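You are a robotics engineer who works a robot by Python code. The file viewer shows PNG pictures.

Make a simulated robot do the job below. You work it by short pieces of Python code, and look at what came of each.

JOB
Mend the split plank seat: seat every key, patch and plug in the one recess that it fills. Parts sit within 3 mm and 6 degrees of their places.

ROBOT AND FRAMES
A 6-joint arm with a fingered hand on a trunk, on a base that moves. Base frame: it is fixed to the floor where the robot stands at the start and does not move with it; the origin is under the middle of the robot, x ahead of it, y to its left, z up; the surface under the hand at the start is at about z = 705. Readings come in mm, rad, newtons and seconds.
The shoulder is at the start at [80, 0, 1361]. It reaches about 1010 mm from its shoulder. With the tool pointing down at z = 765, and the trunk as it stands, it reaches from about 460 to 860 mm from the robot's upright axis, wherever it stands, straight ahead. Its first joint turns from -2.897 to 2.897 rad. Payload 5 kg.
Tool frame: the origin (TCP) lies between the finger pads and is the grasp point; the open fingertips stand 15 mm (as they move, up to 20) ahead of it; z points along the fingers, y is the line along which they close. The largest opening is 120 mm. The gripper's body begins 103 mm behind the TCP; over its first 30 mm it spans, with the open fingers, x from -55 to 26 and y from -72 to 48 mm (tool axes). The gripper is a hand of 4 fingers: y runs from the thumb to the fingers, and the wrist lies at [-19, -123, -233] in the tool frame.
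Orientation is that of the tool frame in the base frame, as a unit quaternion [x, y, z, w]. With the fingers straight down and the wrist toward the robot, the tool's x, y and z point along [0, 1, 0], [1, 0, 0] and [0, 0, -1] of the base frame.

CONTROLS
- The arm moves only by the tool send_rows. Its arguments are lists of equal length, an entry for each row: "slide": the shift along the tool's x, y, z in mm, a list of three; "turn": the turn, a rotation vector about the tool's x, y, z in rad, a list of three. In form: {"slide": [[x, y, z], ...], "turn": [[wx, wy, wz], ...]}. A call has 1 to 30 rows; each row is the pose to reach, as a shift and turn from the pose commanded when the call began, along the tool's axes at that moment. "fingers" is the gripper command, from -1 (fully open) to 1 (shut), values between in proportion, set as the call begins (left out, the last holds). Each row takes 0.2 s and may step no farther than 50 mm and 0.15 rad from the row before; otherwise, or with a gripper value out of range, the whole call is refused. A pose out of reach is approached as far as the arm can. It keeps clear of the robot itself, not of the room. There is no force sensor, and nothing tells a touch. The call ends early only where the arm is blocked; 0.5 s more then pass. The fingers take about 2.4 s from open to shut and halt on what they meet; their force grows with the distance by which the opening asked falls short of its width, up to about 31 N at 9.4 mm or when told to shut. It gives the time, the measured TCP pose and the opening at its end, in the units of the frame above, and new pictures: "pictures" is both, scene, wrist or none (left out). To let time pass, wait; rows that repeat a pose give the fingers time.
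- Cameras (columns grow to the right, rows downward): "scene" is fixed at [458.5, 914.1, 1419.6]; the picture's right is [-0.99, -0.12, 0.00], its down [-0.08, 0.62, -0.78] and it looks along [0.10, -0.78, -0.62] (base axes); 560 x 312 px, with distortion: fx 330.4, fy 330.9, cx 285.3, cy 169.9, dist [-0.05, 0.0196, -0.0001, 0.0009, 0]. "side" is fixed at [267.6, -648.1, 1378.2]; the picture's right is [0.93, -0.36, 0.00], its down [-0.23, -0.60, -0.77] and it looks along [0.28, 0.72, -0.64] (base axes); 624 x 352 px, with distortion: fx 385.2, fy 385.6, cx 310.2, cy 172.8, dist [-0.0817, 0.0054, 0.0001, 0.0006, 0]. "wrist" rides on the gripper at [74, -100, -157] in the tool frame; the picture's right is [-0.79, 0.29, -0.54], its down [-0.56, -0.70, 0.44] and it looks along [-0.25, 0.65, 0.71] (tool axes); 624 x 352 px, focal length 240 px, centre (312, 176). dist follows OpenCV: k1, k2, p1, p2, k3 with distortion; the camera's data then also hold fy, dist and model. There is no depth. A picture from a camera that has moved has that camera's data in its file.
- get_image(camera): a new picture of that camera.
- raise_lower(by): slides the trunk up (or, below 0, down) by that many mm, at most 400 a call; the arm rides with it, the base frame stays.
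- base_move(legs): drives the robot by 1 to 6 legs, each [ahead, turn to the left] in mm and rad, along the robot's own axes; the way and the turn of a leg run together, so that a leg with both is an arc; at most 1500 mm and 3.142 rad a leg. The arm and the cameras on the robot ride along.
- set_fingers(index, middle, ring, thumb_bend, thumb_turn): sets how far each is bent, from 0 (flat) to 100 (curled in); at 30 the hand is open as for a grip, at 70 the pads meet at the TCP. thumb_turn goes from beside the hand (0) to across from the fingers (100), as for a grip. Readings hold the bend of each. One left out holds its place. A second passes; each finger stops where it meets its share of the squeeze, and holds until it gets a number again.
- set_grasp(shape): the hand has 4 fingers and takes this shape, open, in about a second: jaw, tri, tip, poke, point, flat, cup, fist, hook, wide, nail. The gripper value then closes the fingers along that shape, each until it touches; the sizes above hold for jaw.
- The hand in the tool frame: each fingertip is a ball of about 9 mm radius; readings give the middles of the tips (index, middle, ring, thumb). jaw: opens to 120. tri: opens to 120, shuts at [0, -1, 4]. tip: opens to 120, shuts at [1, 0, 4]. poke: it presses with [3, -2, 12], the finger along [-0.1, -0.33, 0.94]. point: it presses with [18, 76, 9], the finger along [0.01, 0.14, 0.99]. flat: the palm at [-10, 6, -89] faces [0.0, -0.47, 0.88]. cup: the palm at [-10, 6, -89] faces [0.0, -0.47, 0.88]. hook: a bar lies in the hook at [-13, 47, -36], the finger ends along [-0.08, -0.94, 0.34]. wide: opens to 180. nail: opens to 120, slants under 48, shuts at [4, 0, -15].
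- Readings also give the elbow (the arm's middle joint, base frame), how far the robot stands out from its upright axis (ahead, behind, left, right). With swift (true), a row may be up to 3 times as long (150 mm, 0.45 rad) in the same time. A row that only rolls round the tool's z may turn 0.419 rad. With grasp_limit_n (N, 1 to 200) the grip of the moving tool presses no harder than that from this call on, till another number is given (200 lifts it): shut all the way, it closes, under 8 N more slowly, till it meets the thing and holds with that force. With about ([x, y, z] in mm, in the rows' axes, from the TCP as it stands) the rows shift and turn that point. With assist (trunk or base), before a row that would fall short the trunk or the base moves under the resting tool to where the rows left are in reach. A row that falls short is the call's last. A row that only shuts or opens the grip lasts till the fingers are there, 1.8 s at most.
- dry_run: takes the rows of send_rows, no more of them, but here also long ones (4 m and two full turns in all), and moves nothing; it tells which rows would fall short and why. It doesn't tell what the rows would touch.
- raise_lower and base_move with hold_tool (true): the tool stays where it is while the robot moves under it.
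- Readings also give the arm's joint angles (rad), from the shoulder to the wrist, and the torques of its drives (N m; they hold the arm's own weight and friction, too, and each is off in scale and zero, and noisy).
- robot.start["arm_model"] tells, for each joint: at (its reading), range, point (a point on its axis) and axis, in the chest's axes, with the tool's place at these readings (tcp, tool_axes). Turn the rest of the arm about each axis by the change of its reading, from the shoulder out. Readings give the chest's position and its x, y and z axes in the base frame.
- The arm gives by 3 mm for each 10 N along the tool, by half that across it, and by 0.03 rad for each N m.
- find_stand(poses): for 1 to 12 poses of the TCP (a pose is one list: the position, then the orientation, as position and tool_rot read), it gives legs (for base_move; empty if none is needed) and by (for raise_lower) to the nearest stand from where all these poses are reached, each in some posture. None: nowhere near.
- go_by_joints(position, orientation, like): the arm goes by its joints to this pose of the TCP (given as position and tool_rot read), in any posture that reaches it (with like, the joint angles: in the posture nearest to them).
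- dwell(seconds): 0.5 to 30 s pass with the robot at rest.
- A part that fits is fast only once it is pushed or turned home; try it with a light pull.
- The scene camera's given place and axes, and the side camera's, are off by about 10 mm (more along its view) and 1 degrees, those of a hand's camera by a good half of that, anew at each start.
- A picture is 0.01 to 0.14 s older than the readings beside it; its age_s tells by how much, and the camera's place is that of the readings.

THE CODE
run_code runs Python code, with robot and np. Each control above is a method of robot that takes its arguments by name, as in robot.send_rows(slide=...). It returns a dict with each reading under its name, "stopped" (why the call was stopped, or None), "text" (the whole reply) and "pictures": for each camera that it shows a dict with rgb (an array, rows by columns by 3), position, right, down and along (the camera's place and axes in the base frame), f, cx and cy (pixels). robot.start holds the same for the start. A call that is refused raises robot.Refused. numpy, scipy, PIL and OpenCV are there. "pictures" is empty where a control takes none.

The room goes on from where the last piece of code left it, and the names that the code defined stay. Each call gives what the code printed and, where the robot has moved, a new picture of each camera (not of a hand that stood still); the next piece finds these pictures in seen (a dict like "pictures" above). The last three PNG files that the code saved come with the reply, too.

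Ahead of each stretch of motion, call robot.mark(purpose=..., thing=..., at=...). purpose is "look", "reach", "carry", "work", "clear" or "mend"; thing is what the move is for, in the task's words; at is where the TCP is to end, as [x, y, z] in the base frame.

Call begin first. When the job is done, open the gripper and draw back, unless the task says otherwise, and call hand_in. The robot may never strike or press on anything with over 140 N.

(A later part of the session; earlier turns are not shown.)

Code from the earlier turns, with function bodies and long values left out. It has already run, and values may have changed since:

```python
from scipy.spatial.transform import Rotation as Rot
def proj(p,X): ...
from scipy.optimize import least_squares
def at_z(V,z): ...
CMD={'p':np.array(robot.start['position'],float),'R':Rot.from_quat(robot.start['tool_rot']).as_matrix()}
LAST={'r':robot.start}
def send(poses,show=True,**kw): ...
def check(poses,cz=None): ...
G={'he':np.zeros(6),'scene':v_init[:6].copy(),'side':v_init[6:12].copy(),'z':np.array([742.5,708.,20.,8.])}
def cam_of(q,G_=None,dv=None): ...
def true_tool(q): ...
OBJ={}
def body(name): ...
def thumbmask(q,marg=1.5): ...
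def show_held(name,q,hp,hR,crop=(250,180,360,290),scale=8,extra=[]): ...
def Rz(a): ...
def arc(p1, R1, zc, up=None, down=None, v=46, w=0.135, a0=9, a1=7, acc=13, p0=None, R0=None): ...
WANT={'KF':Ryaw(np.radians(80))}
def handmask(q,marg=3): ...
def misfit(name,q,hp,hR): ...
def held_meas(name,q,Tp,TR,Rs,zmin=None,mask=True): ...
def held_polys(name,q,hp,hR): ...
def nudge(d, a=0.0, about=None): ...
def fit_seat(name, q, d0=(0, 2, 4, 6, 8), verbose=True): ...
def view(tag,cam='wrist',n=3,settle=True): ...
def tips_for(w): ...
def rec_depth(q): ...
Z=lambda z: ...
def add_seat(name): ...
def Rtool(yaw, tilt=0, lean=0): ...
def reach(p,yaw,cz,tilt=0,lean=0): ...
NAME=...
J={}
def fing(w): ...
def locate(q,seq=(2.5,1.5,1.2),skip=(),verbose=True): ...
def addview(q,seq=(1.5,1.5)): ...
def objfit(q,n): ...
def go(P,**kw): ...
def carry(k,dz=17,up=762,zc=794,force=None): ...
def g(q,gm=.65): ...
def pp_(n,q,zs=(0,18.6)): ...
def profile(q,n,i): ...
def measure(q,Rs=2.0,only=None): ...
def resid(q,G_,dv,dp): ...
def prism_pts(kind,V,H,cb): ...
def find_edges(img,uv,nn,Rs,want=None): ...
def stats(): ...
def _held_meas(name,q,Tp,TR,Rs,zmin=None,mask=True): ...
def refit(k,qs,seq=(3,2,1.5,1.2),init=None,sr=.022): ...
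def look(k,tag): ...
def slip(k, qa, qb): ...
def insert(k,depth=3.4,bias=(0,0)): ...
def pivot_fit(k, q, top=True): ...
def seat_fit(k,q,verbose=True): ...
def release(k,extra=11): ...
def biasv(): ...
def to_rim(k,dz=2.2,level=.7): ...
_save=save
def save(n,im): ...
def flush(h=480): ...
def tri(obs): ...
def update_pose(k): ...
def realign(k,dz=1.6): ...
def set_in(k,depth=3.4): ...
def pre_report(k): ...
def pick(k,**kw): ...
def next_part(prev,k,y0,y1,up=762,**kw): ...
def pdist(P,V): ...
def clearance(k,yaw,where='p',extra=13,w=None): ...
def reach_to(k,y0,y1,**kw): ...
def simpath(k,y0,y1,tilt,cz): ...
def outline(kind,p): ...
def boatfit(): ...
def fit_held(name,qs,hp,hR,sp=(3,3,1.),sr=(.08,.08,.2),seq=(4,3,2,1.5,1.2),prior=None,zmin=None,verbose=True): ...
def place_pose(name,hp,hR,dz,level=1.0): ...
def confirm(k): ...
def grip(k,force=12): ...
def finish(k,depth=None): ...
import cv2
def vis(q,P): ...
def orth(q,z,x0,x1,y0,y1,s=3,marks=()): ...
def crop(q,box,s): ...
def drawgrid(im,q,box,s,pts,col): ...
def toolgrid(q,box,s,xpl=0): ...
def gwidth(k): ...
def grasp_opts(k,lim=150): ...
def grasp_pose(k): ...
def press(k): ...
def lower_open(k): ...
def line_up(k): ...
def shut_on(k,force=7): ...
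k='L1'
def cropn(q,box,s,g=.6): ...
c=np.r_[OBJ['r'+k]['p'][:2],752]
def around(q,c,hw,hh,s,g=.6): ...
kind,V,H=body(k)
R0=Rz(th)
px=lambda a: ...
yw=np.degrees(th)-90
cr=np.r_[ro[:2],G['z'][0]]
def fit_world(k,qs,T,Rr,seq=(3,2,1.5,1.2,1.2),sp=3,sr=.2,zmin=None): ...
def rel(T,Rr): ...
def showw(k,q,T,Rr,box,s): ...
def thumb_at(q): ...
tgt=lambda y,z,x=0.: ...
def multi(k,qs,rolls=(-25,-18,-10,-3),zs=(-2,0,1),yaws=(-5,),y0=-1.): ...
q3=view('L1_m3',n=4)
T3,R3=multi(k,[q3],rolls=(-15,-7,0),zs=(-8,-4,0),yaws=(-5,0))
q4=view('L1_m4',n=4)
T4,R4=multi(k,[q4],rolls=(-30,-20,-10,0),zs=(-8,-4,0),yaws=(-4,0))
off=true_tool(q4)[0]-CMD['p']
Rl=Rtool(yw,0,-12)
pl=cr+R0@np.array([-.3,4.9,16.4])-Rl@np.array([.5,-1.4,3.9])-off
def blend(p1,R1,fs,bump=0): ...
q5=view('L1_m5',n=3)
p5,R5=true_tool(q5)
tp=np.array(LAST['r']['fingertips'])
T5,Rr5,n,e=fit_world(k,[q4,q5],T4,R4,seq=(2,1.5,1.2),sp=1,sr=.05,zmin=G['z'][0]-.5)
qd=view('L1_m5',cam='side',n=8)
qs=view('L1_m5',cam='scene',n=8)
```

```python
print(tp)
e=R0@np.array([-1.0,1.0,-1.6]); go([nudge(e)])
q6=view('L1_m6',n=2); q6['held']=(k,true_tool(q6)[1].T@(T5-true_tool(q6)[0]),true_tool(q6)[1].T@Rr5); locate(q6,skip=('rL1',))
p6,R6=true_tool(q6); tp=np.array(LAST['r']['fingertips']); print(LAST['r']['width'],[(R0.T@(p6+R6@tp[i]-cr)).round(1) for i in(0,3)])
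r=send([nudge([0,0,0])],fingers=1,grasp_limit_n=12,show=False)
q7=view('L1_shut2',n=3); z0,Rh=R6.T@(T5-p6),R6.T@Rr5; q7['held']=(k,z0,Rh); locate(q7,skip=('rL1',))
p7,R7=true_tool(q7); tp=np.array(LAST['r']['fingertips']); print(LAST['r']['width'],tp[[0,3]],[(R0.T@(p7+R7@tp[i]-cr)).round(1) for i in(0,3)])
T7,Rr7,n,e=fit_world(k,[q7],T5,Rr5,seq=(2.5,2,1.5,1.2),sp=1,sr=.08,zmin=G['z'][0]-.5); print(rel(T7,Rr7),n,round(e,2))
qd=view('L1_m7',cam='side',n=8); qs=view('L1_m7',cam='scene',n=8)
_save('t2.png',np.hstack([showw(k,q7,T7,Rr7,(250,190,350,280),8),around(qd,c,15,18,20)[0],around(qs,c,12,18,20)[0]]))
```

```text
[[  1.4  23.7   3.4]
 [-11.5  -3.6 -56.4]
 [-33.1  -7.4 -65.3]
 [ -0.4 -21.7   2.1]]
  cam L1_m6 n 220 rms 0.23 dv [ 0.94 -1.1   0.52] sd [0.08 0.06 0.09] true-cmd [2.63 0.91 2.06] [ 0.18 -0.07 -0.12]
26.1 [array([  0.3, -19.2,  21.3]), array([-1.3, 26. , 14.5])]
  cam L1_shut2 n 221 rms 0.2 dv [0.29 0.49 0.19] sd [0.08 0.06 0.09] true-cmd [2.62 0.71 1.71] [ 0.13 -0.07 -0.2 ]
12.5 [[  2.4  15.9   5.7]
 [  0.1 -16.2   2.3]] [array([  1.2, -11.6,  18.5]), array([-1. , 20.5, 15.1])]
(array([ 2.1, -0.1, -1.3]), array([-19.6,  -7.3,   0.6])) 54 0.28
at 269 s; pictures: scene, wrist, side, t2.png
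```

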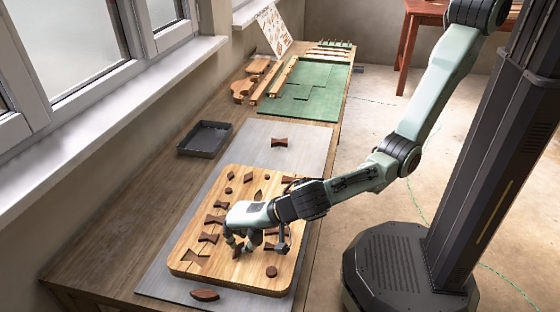

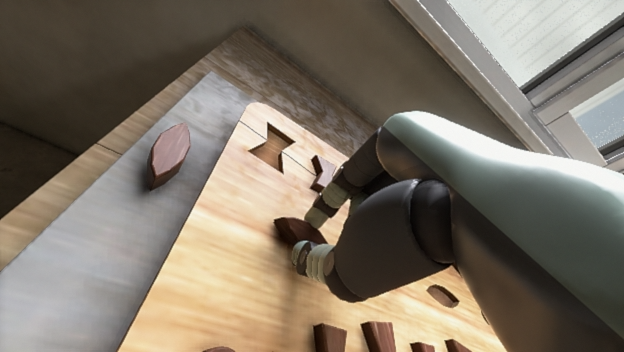

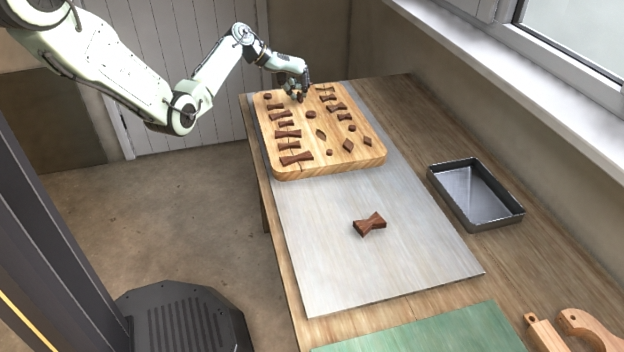

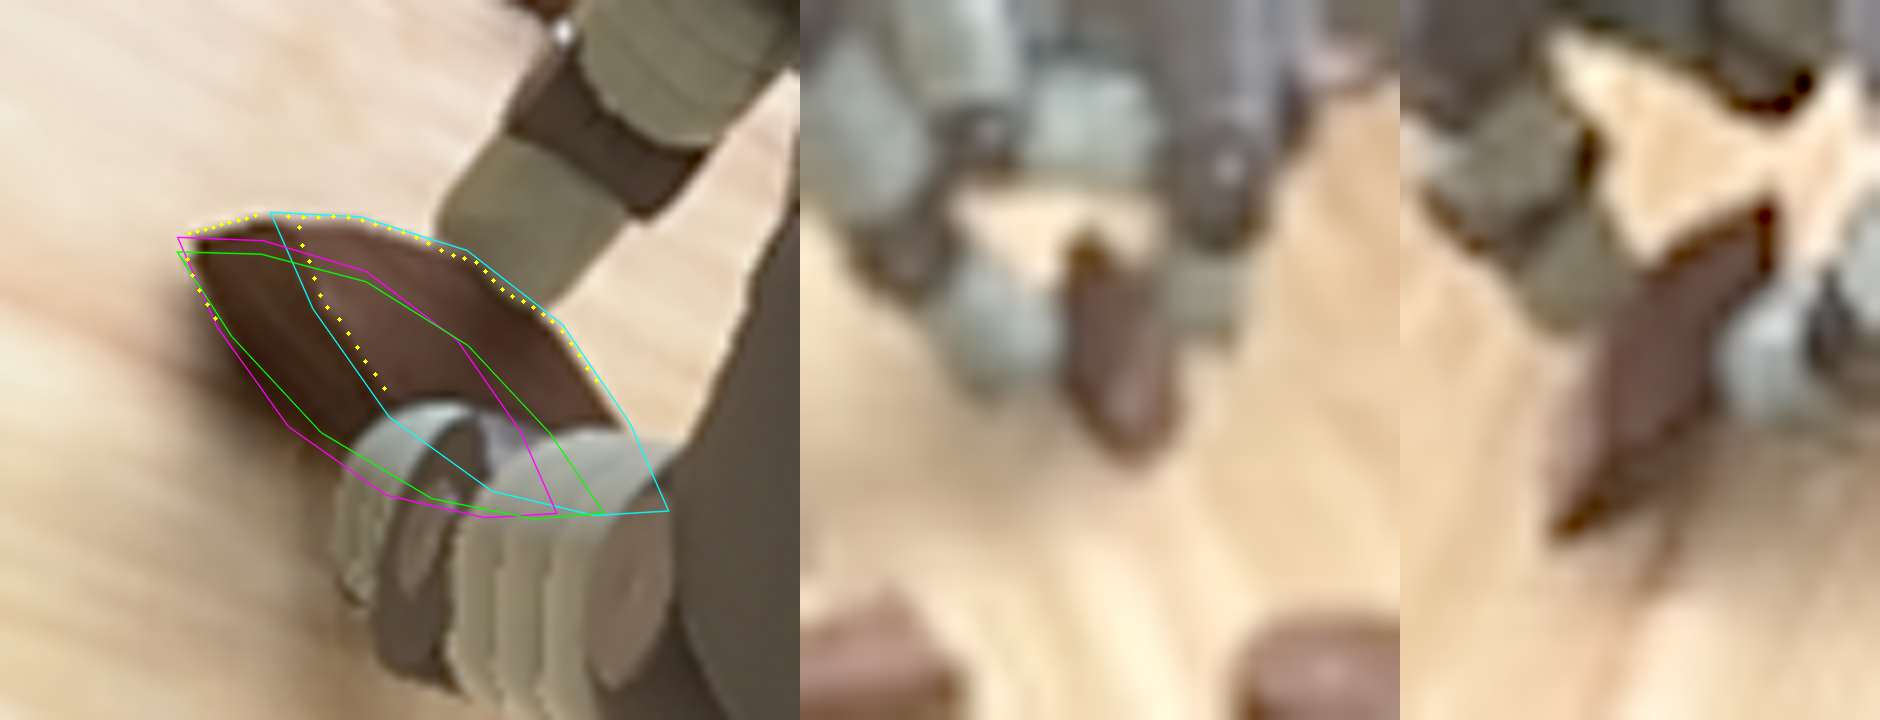

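```python
Tm=(T7+T5)/2; Rmid=Rr5@Rot.from_rotvec(Rot.from_matrix(Rr5.T@Rr7).as_rotvec()*.6).as_matrix()
hp,hR=R7.T@(Tm-p7),R7.T@Rmid
Rf=R0@hR.T; zf=Rf[:,2]; eyf=Rf[:,1]; ywf=np.degrees(np.arctan2(eyf[1],eyf[0]))
sol=least_squares(lambda x:Rot.from_matrix(Rtool(*x).T@Rf).as_rotvec(),[ywf,0,0]).x; print('final yaw,tilt,lean',sol.round(1),hp.round(2))
J[k].update(hp=hp,hR=hR,hz=hp.copy(),Rpri=hR,tilt=sol[1],lean=sol[2]); WANT[k]=Rf; j=J[k]
off=p7-CMD['p']; pp=cr+[0,0,12]-Rf@hp-off*[1,1,.3]; u=Rmid[:,2]; p0=CMD['p'].copy(); Rc=CMD['R'].copy()
rv=Rot.from_matrix(Rc.T@Rf).as_rotvec(); pa=p0+u*6.5
P=[(p0+u*2.5,Rc),(pa,Rc)]+[(pa+(pp-pa)*x+[0,0,2*np.sin(np.pi*x)],Rc@Rot.from_rotvec(rv*x).as_matrix()) for x in(.22,.55,.85,1)]
print(check(P),np.linalg.norm(rv))
robot.mark(purpose='mend',thing=NAME[k]+': set it in anew',at=(pp-[0,0,15]).tolist())
go(P)
q=view(k+'_hover',n=4); q['held']=(k,j['hp'],j['hR']); locate(q)
j['hp'],j['hR']=fit_held(k,[q],j['hp'],j['hR'],sp=(2,2,.5),sr=(.08,.08,.15),seq=(3,2,1.5,1.2)); j['hover']=j['last']=q; misfit(k,q,j['hp'],j['hR']); print(LAST['r']['width'],LAST['r']['fingertips'],objfit(q,'r'+k))
qd=view('L1_h2',cam='side',n=8); qs=view('L1_h2',cam='scene',n=8); c2=c+[0,0,12]
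im=show_held(k,q,j['hp'],j['hR'],(250,190,350,280),8)
_save('t2.png',np.hstack([im[:,:800],around(qd,c2,15,18,20)[0],around(qs,c2,12,18,20)[0]]))
```

```text
final yaw,tilt,lean [-12.8   7.4   6.3] [ 3.32  0.65 22.79]
(np.float64(0.395), np.float64(0.08), array([-0.77,  0.71,  0.  ,  1.13, -0.51, -1.61,  0.88])) 0.3433425862151833
  cam L1_hover n 257 rms 0.22 dv [0.92 0.14 0.21] sd [0.06 0.1  0.09] true-cmd [ 2.34  1.46 -0.58] [-0.2  -0.09 -0.18]
held [ 2.91  3.47 22.41] tilt/turn [-2.  -5.2 -1.7] n 30 rms 0.36
part - recess [ 2.44 -0.35 11.03] turn deg 3.15 lean deg (x,y) [-5.6 -0.6]
0.0 [[2.4, 8.6, 5.0], [-12.5, -3.4, -55.7], [-33.1, -7.4, -66.2], [-0.2, -10.2, 4.1]] (0, 9)
at 271 s; pictures: scene, wrist, side, t2.png
```

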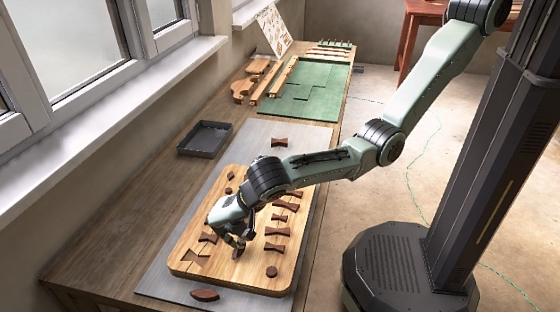

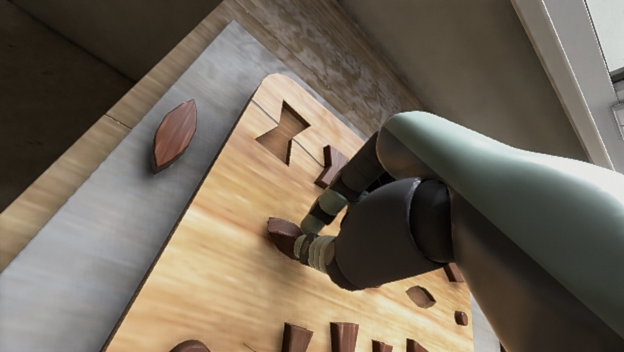

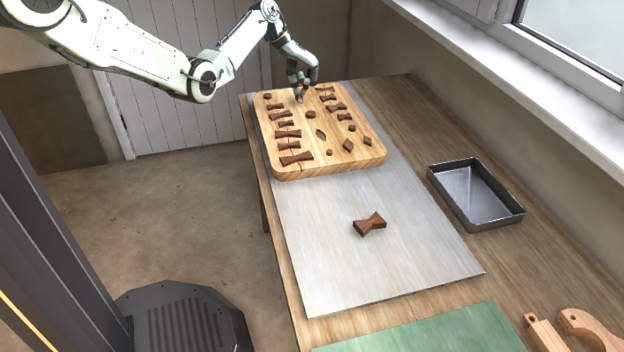

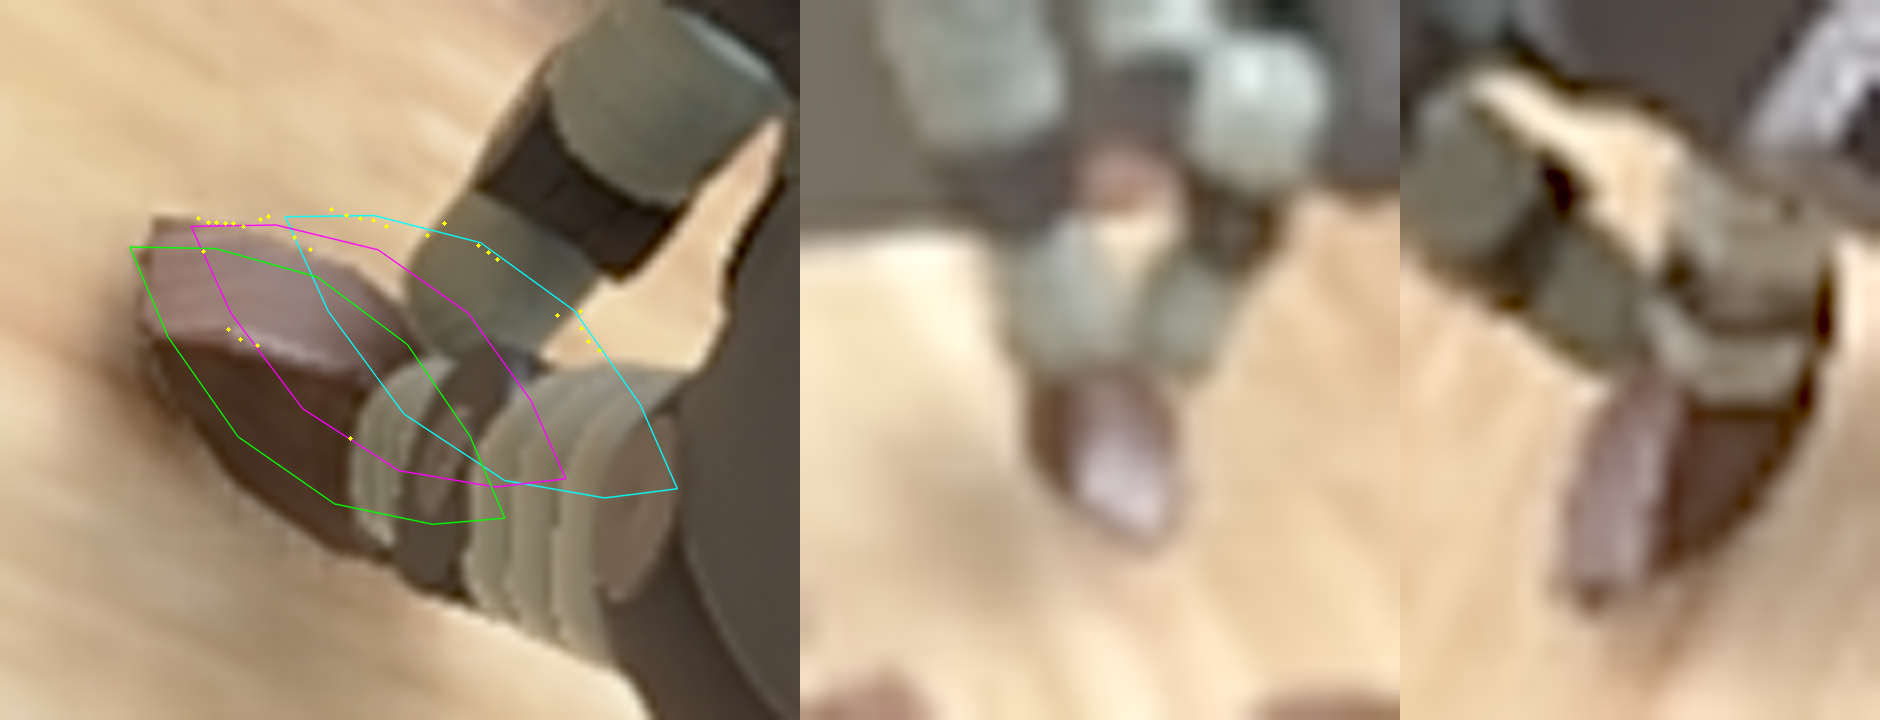

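```python
q8=q; q8['log']['fingertips']=LAST['r']['fingertips']
res=[]
for roll in (-85,-70,-58,-45):
  for y0 in (-6,-3,0):
    for z in (1,4,7):
        T,Rr,n,e=fit_world(k,[q8],cr+R0@[0,y0,z],R0@Rot.from_euler('xyz',[roll,0,0],degrees=True).as_matrix(),sp=2,sr=.2,zmin=G['z'][0]-.5)
        M=q8['HM']; ee=((proj(cam_of(q8),M[:,:3]@Rr.T+T)-M[:,3:5])*M[:,5:7]).sum(1); res.append(((M[:,7]*np.exp(-.5*(ee/.4)**2)).sum(),T,Rr,n,e))
res.sort(key=lambda r:-r[0])
for r in res[:8]: print(round(r[0],1),*rel(r[1],r[2]),r[3],round(r[4],2))
T8,R8=fit_world(k,[q8],res[0][1],res[0][2],seq=(1.2,),sp=1,sr=.05,zmin=G['z'][0]-.5)[:2]
def wire(q,T,Rr,c,hw,hh,s,g=.7,rec=True):
    im,box,_=around(q,c,hw,hh,s,g); cam=cam_of(q)
    def pl(X,col,cl=True):
        uv=proj(cam,X); cv2.polylines(im,[np.round(((uv-box[:2]+.5)*s)*16).astype(np.int32)],cl,col,1,cv2.LINE_AA,4)
    _,V,H=body(k); pl(at_z(V,0)@Rr.T+T,(255,0,255)); pl(at_z(V,H)@Rr.T+T,(0,255,255))
    for i in (0,len(V)//2): pl(np.array([[*V[i],0],[*V[i],H]])@Rr.T+T,(255,255,0),False)
    if rec: pl(at_z(outline('lens',OBJ['r'+k]['p']),G['z'][0]),(0,255,0))
    return im
p8,Rt8=true_tool(q8); tp=np.array(LAST['r']['fingertips']); print([(R0.T@(p8+Rt8@tp[i]-cr)).round(1) for i in(0,3)])
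_save('t2.png',np.hstack([wire(q8,T8,R8,c,45,45,8),wire(qd,T8,R8,c,15,18,20),wire(qs,T8,R8,c,15,18,20)]))
```

```text
47.5 [ 0.8 -3.4  2.1] [-51.7   2.9  -2.3] 59 0.2
47.4 [ 1.8 -3.5  1.7] [-51.8  -3.7   0.4] 60 0.13
46.3 [ 0.7 -3.2  2.2] [-51.1   4.1  -3. ] 65 0.28
46.2 [ 1.2 -2.7  3.4] [-50.4   3.5  -2.6] 58 0.16
46.2 [ 0.8 -3.2  2.7] [-51.9   3.7  -2.5] 58 0.17
46.1 [ 1.3 -2.7  3.8] [-51.1   3.6  -2.3] 58 0.12
45.8 [ 0.4 -3.7  1.5] [-52.3   3.7  -2.7] 59 0.22
45.7 [ 2.3 -1.9  4.9] [-48.9   2.3  -1.8] 59 0.17
[array([ 2.1, -9.4, 27.7]), array([-0.5,  9.2, 30.9])]
at 271 s; pictures: t2.png
```

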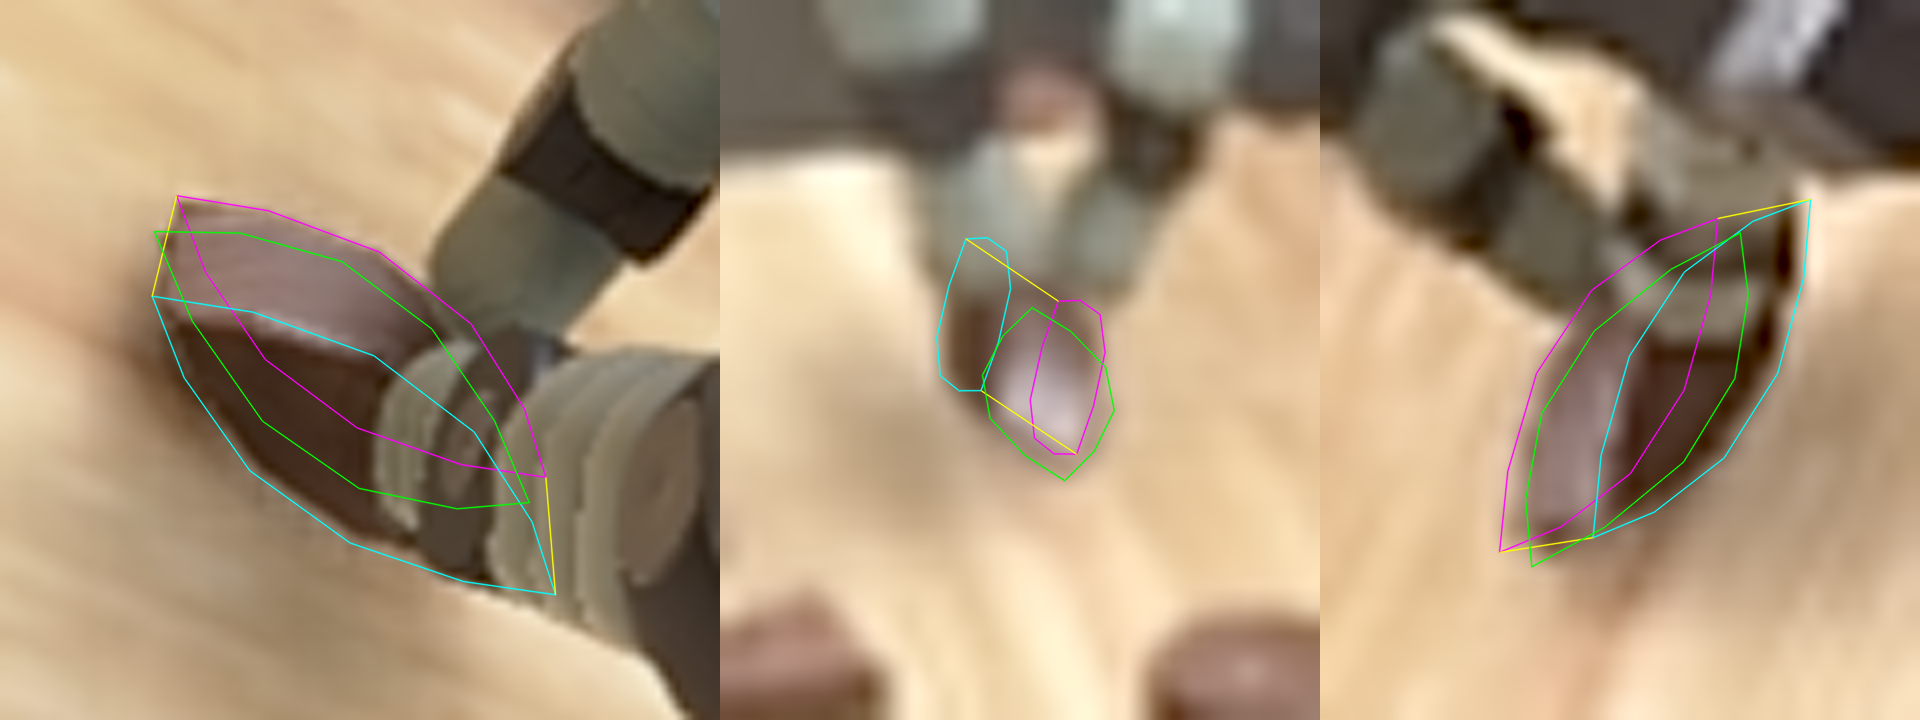

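```python
robot.mark(purpose='mend',thing=NAME[k]+': roll it upright by its high edge',at=(CMD['p']+R0@np.array([0,-19,-.5])).tolist())
pS,RS=CMD['p'].copy(),CMD['R'].copy()
mv=lambda y,z,x=0.:(pS+R0@np.array([x,y,z]),RS)
def state(tag,rolls,ys=(-4,),zs=(0,2),yaws=(0,),cz_=0):
    q=view(tag,n=4); p,R=true_tool(q); q['held']=(k,R.T@(cr+R0@[0,-3,0]-p),R.T@R0); locate(q,skip=('r'+k,)); p,R=true_tool(q); tp=np.array(LAST['r']['fingertips'])
    print('index, thumb',[(R0.T@(p+R@tp[i]-cr)).round(1) for i in(0,3)],tp[[0,3]].tolist())
    qd=view(tag,cam='side',n=8); qs=view(tag,cam='scene',n=8); res=[]
    for roll in rolls:
      for y0 in ys:
        for z in zs:
          for yaw in yaws:
            T,Rr,n,e=fit_world(k,[q],cr+R0@[1,y0,z],R0@Rot.from_euler('xyz',[roll,0,yaw],degrees=True).as_matrix(),sp=1.5,sr=.15,zmin=G['z'][0]-.5)
            M=q['HM']; ee=((proj(cam_of(q),M[:,:3]@Rr.T+T)-M[:,3:5])*M[:,5:7]).sum(1); res.append(((M[:,7]*np.exp(-.5*(ee/.4)**2)).sum(),T,Rr,n,e))
    res.sort(key=lambda r:-r[0])
    for r in res[:4]: print(round(r[0],1),*rel(r[1],r[2]),r[3],round(r[4],2))
    T,Rr=res[0][1:3]
    _save('t2.png',np.hstack([wire(q,T,Rr,c,45,45,8),wire(qd,T,Rr,c,15,18,20),wire(qs,T,Rr,c,15,18,20)])); return q,T,Rr
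go([mv(-2,0),mv(-5.5,.6),mv(-9.8,1.1)])
q9,T9,R9=state('L1_r1',(-55,-40,-28,-15),ys=(-6,-3))
```

```text
cam L1_r1 n 220 rms 0.16 dv [ 1.91 -0.01  0.89] sd [0.07 0.12 0.11] true-cmd [2.46 1.08 0.33] [-0.13 -0.18 -0.19]
index, thumb [array([  3. , -14.8,  29.3]), array([-0.2, -1.5, 33. ])] [[3.8, 4.1, 5.7], [0.4, -9.5, 3.9]]
54.5 [ 2.  -3.9  3.1] [-40.3  -2.6   1.6] 65 0.14
54.0 [ 1.5 -4.3  2.2] [-41.2  -2.5   1.5] 67 0.14
53.7 [ 1.4 -4.4  1.9] [-41.2  -2.4   1.3] 66 0.16
53.7 [ 0.8 -5.   0.9] [-42.4  -2.2   1.3] 66 0.12
at 276 s; pictures: scene, wrist, side, t2.png
```

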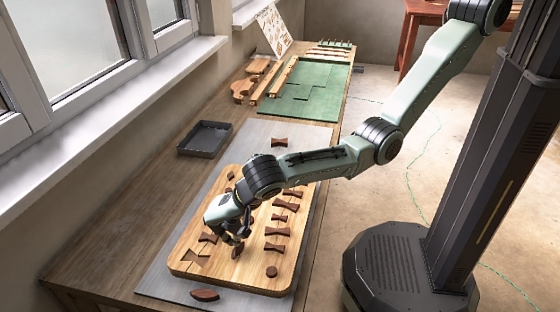

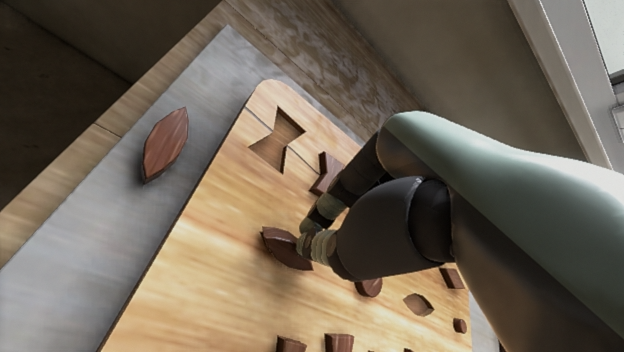

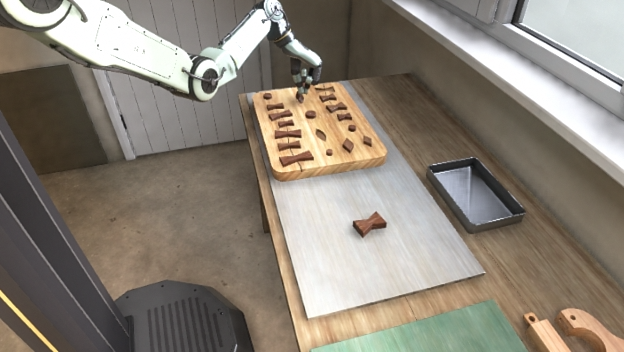

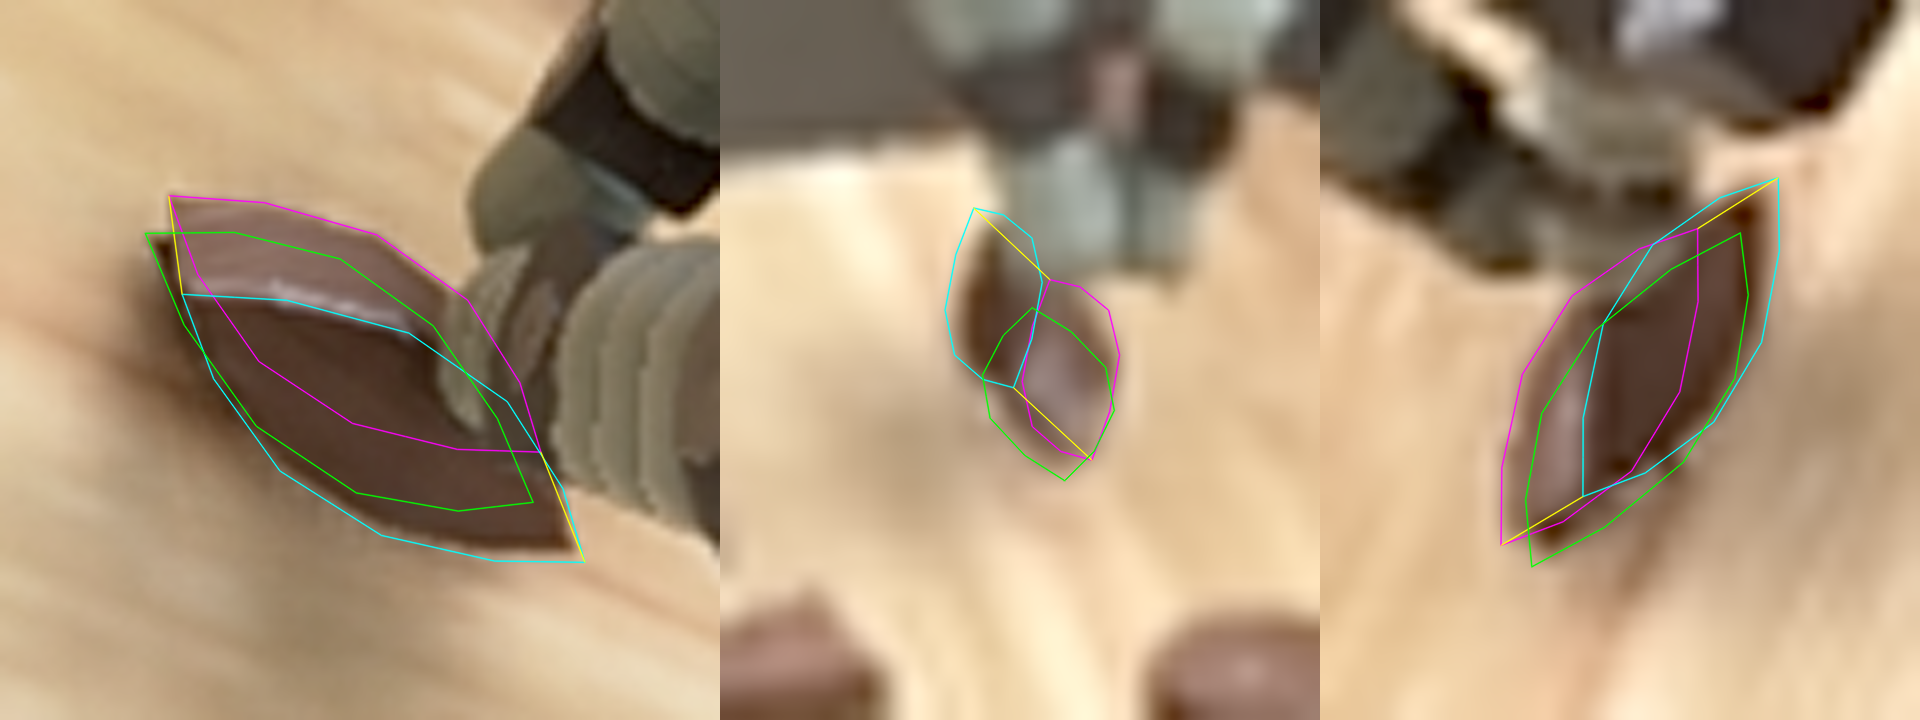

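```python
go([mv(-13.3,.3),mv(-17,-.2),mv(-20.3,-1.0)])
q10,T10,R10=state('L1_r2',(-45,-30,-18,-6),ys=(-7,-4))
```

```text
cam L1_r2 n 209 rms 0.15 dv [1.27 0.99 0.2 ] sd [0.08 0.11 0.13] true-cmd [2.73 1.44 2.45] [-0.12 -0.22 -0.21]
index, thumb [array([  2.8, -28.8,  29. ]), array([ -1.6, -15.2,  32.6])] [[3.1, 7.4, 5.8], [-1.4, -6.5, 4.2]]
60.8 [ 1.7 -4.3  1.4] [-9.9 -0.5 -1.2] 100 0.24
60.6 [ 1.7 -4.3  1.4] [-9.8 -0.5 -1.2] 100 0.23
60.6 [ 1.8 -4.2  1.6] [-9.9 -0.6 -1.1] 100 0.25
60.5 [ 2.1 -4.1  2.2] [-10.1  -0.5  -1. ] 99 0.22
at 283 s; pictures: scene, wrist, side, t2.png
```

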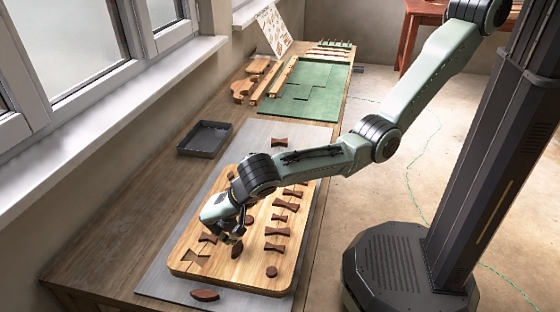

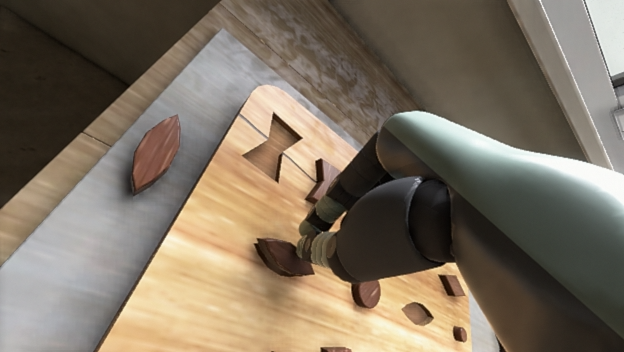

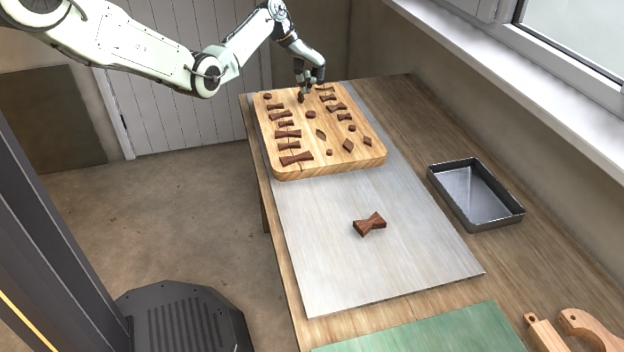

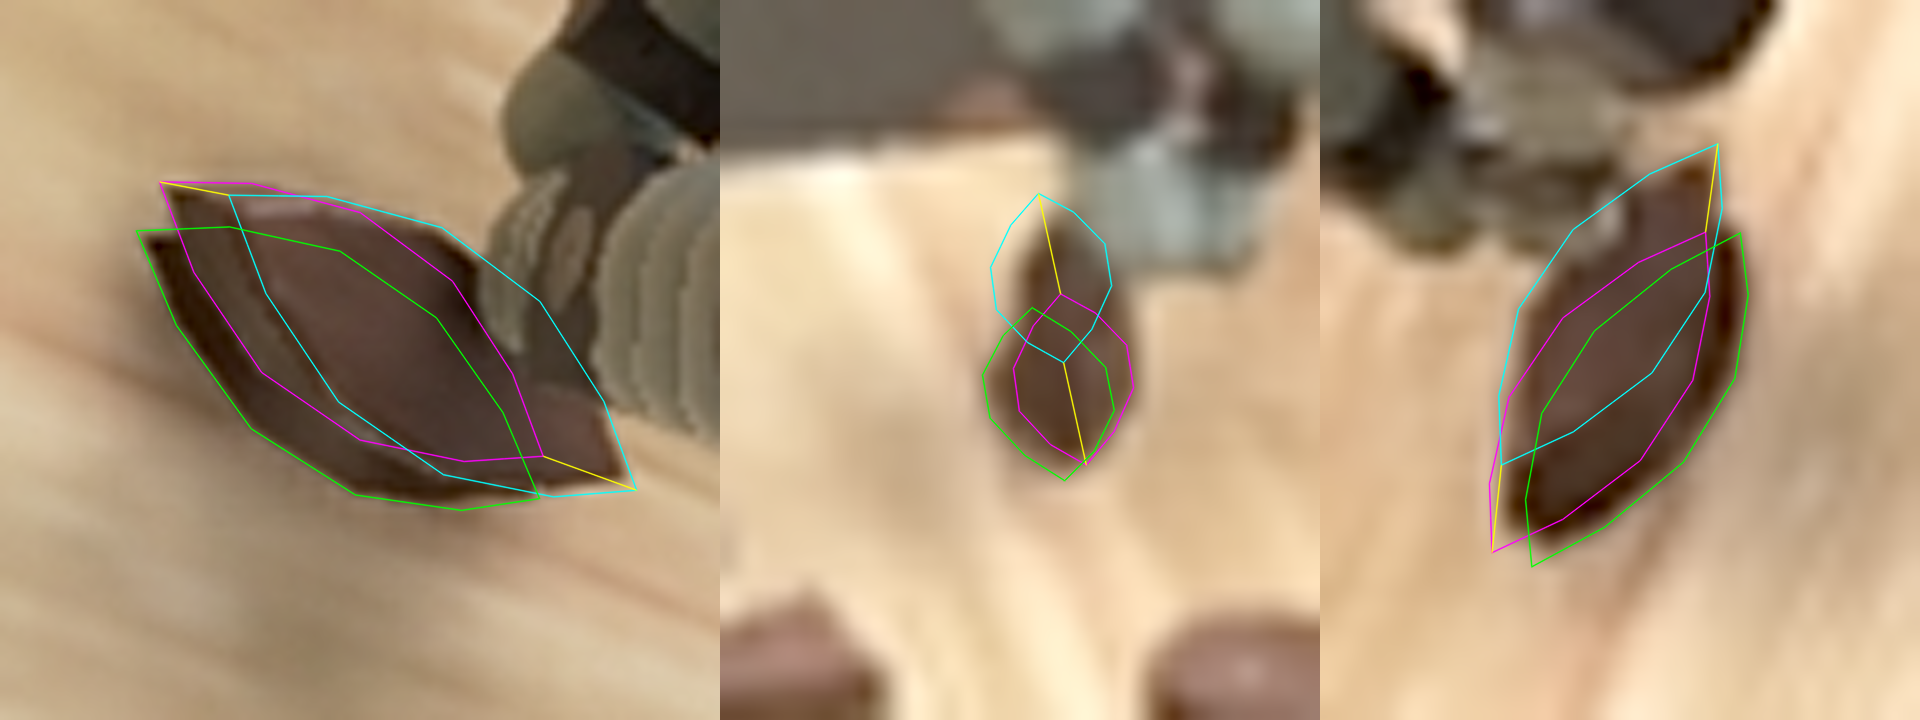

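```python
go([mv(-22.2,-1.5),mv(-23.6,-2.0)])
q11,T11,R11=state('L1_r3',(-10,0,8),ys=(-7,-4),zs=(0,))
```

```text
cam L1_r3 n 208 rms 0.12 dv [ 1.92 -0.21 -0.17] sd [0.08 0.11 0.14] true-cmd [2.57 1.45 2.63] [-0.12 -0.26 -0.2 ]
index, thumb [array([  2.5, -30.7,  29.5]), array([ -2.1, -15.8,  31.7])] [[2.7, 6.0, 4.7], [-1.8, -9.1, 4.6]]
59.9 [ 1.4 -3.9  1.1] [ 1.5 -1.2 -0.6] 78 0.15
59.8 [ 1.4 -3.9  1.1] [ 1.6 -1.3 -0.6] 78 0.15
59.8 [ 1.5 -3.9  1.2] [ 1.4 -1.2 -0.6] 77 0.15
59.7 [ 1.3 -3.9  0.9] [ 1.4 -1.1 -0.6] 78 0.16
at 288 s; pictures: scene, wrist, side, t2.png
```

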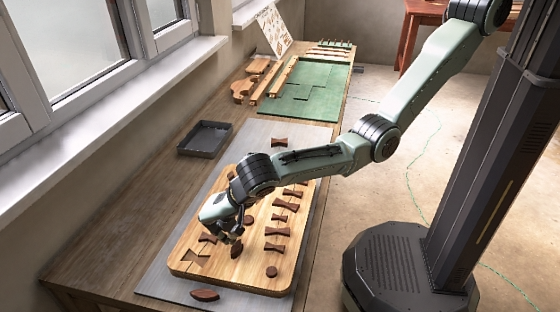

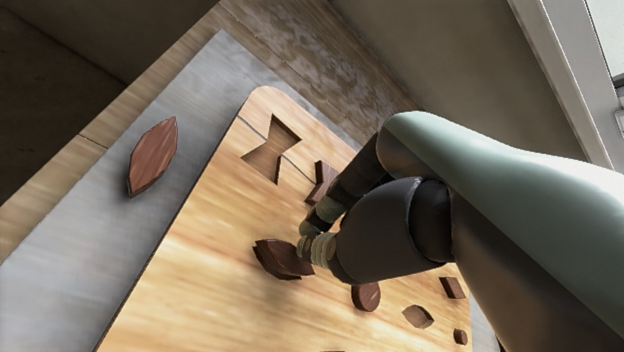

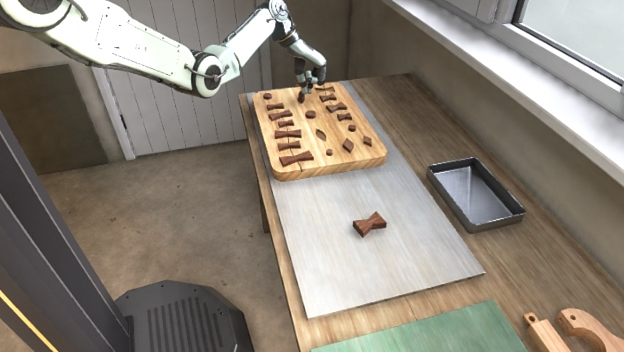

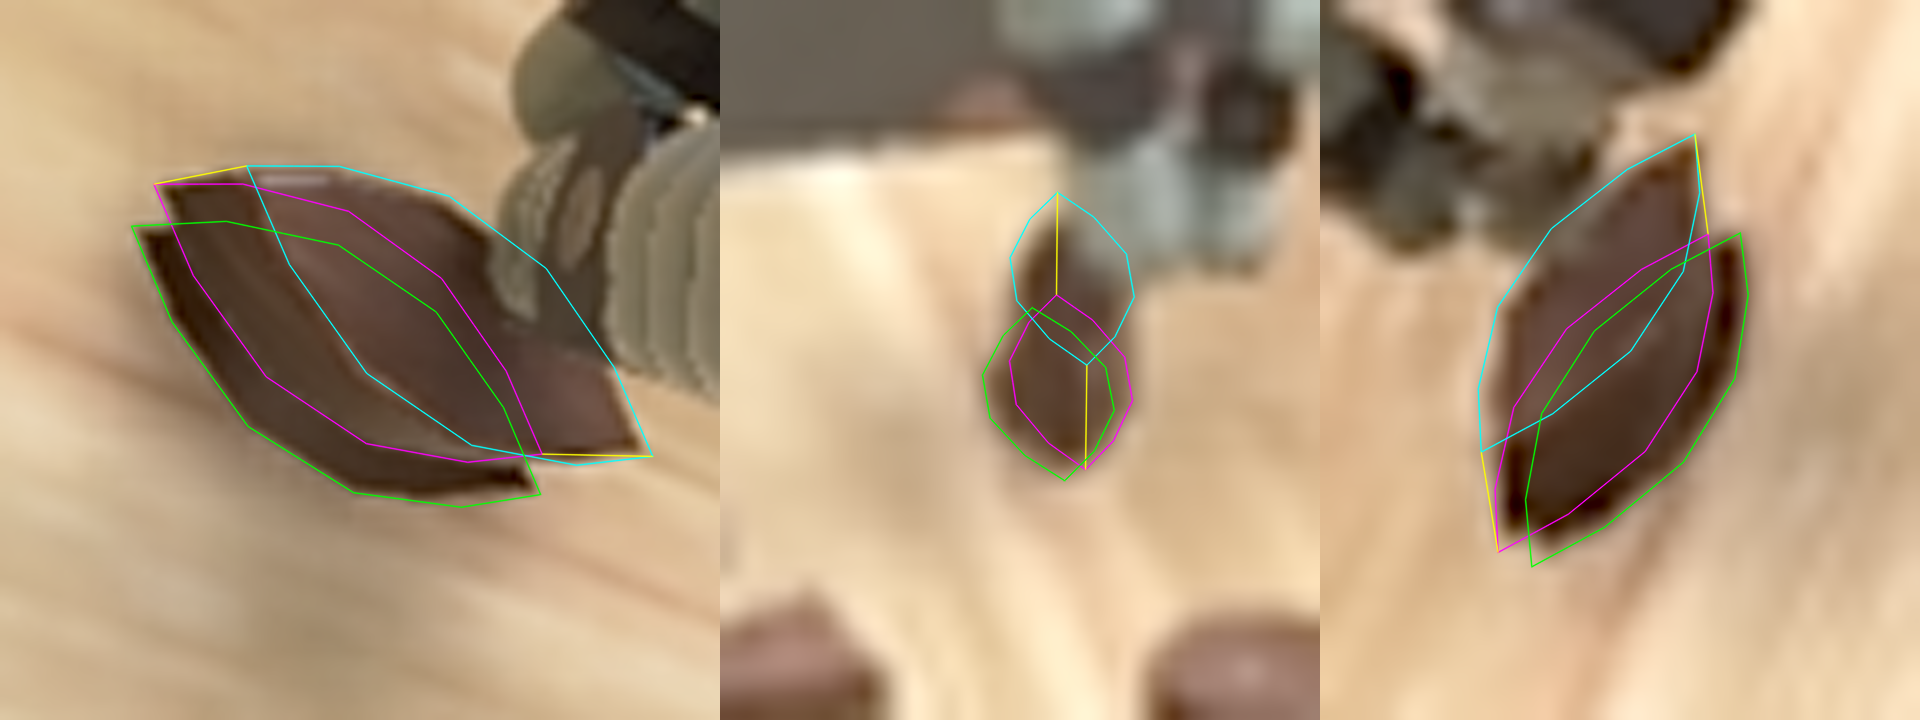

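```python
Rg=Rtool(yw,0,-2); PB=cr+R0@np.array([.7,-4.8,0]); off=np.array([2.3,1.2,.2])
pg=PB+[0,0,19.1-3.6]-Rg@np.array([.8,-.8,4.2])-off
robot.mark(purpose='mend',thing=NAME[k]+': pinch it across to set it in anew',at=pg.tolist())
go([mv(-23.6,0),mv(-23.6,3),mv(-23.6,8.5)])
go(blend(pg+[0,0,22],Rg,(.2,.55,.88,1),1.),fingers=fing(31))
q12,T12,R12=state('L1_r4',(-30,-10,0),ys=(-5,),zs=(0,))
```

```text
cam L1_r4 n 190 rms 0.15 dv [ 0.47  0.47 -0.33] sd [0.1  0.08 0.11] true-cmd [2.25 1.02 0.49] [-0.1   0.16 -0.07]
index, thumb [array([  0.8, -30.2,  37.1]), array([-0.5, 20.5, 38.6])] [[1.1, 24.6, 5.7], [-0.2, -26.0, 2.6]]
57.7 [ 1.1 -4.7  0.3] [ 0.1 -0.6  0.6] 78 0.13
57.7 [ 1.1 -4.8  0.2] [ 0.2 -0.6  0.6] 77 0.13
27.1 [-1.8 -5.3  0.4] [-40.4  10.7  -1.8] 40 0.26
at 290 s; pictures: scene, wrist, side, t2.png
```

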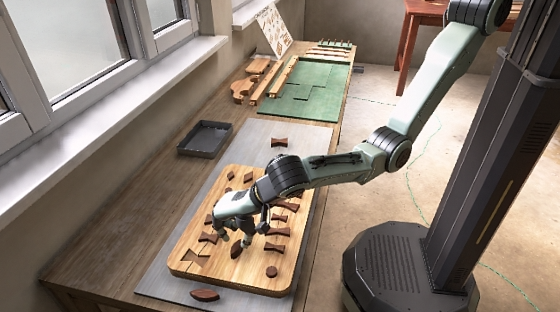

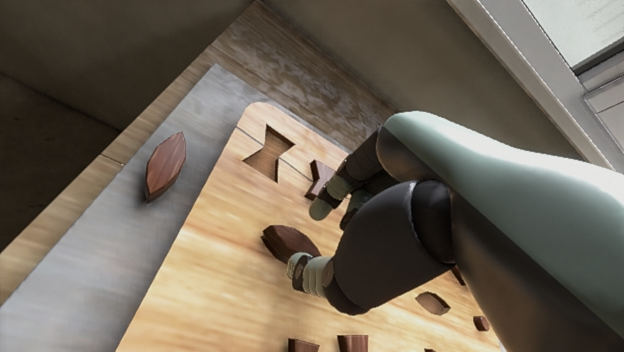

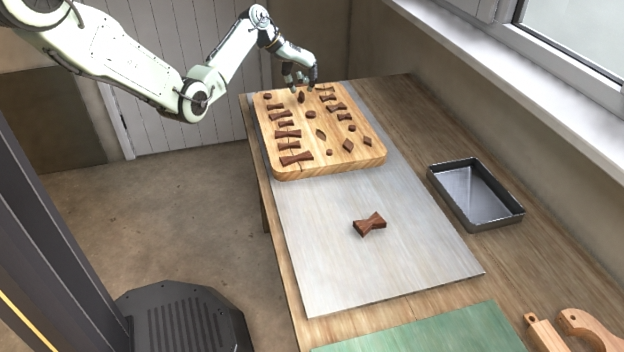

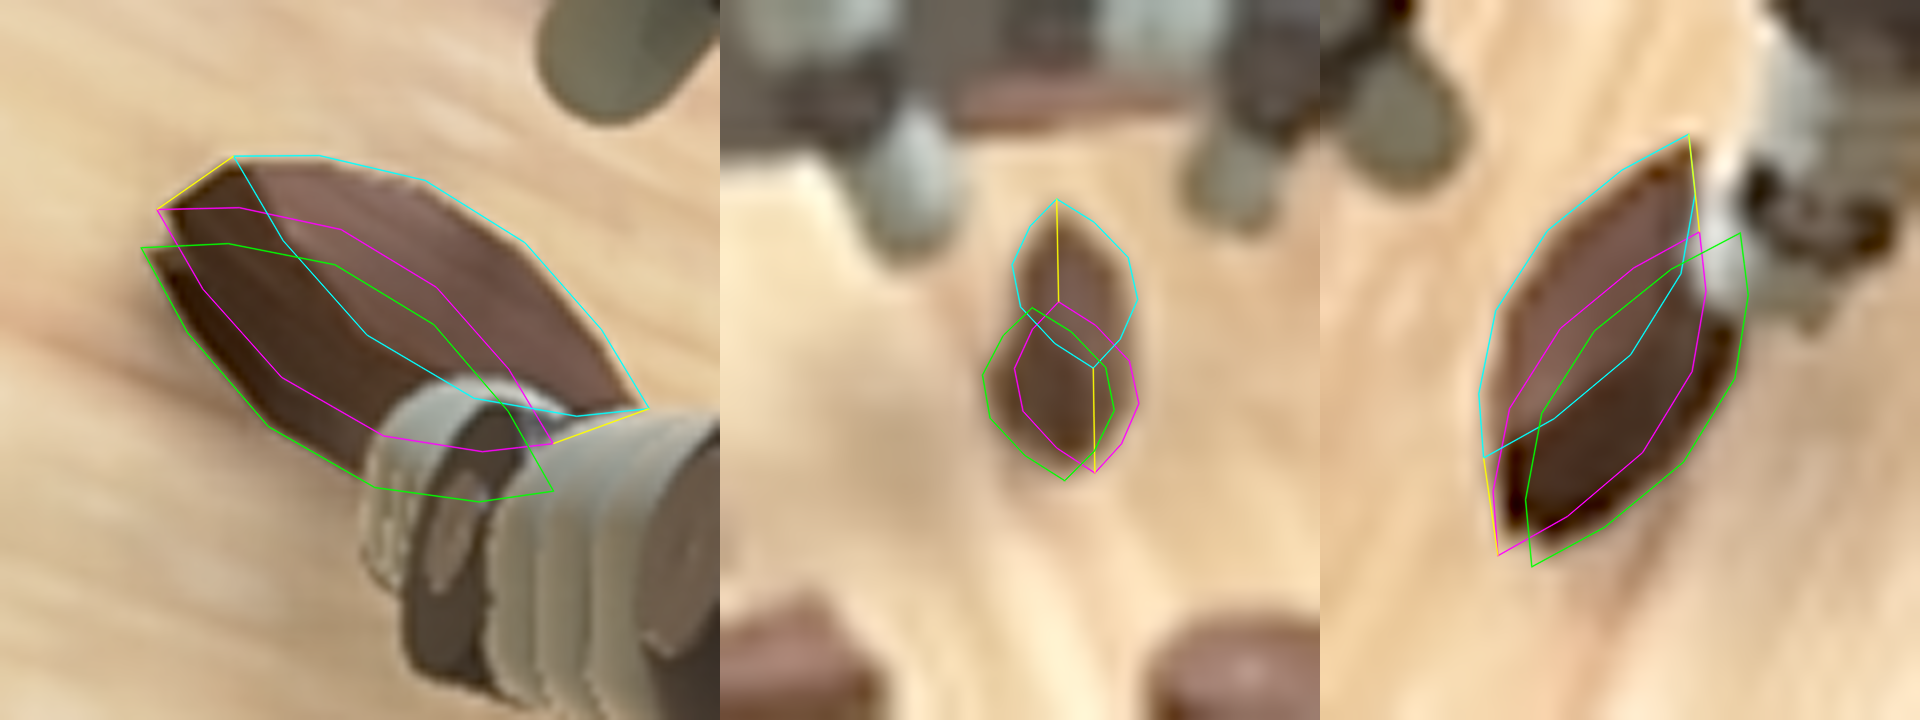

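```python
off=true_tool(q12)[0]-CMD['p']; Rg=Rtool(yw,0,-3.5); TB=cr+R0@np.array([.9,-4.9,0]); RB=R0@Rz(np.radians(.5))
pg=TB+R0@np.array([0,-.7,19.1-3.3])-Rg@np.array([.9,-.8,4.0])-off
go(blend(pg,Rg,(.27,.67,.9,1)))
qo=view('L1_open',n=3); po,Ro=true_tool(qo); qo['held']=(k,Ro.T@(TB-po),Ro.T@RB); locate(qo,skip=('rL1',)); po,Ro=true_tool(qo); tp=np.array(LAST['r']['fingertips'])
print('index, thumb',[(R0.T@(po+Ro@tp[i]-cr)).round(1) for i in(0,3)],tp[[0,3]].tolist())
mid=R0.T@(po+Ro@np.array([.9,-.8,4.0])-cr); print(mid)
if abs(mid[1]+5.6)<1.2 and mid[2]<16.6:
    r=send([nudge([0,0,0])],fingers=1,grasp_limit_n=12,show=False)
    q13,T13,R13=state('L1_r5',(-8,0,8),ys=(-5,),zs=(0,)); print(LAST['r']['width'])
```

```text
cam L1_open n 178 rms 0.14 dv [1.86 0.4  1.04] sd [0.09 0.06 0.1 ] true-cmd [2.79 0.75 0.12] [-0.06 -0.05 -0.08]
index, thumb [array([  0.9, -31.7,  15.3]), array([-0.3, 19. , 15.3])] [[1.1, 24.6, 5.7], [-0.2, -26.0, 2.6]]
[ 0.769 -6.195 15.426]
  cam L1_r5 n 181 rms 0.2 dv [1.84 0.38 0.92] sd [0.09 0.06 0.1 ] true-cmd [2.78 0.63 0.39] [-0.02 -0.02 -0.09]
index, thumb [array([  1.3, -21. ,  16. ]), array([-0.3, 11.6, 15.4])] [[1.6, 14.0, 4.6], [-0.1, -18.6, 3.2]]
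45.8 [ 0.9 -5.1  1. ] [-1.3 -0.   3.3] 67 0.19
45.8 [ 0.9 -5.1  1. ] [-1.4 -0.   3.3] 67 0.2
45.7 [ 0.9 -5.1  1. ] [-1.6 -0.   3.3] 67 0.18
15.8
at 293 s; pictures: scene, wrist, side, t2.png
```

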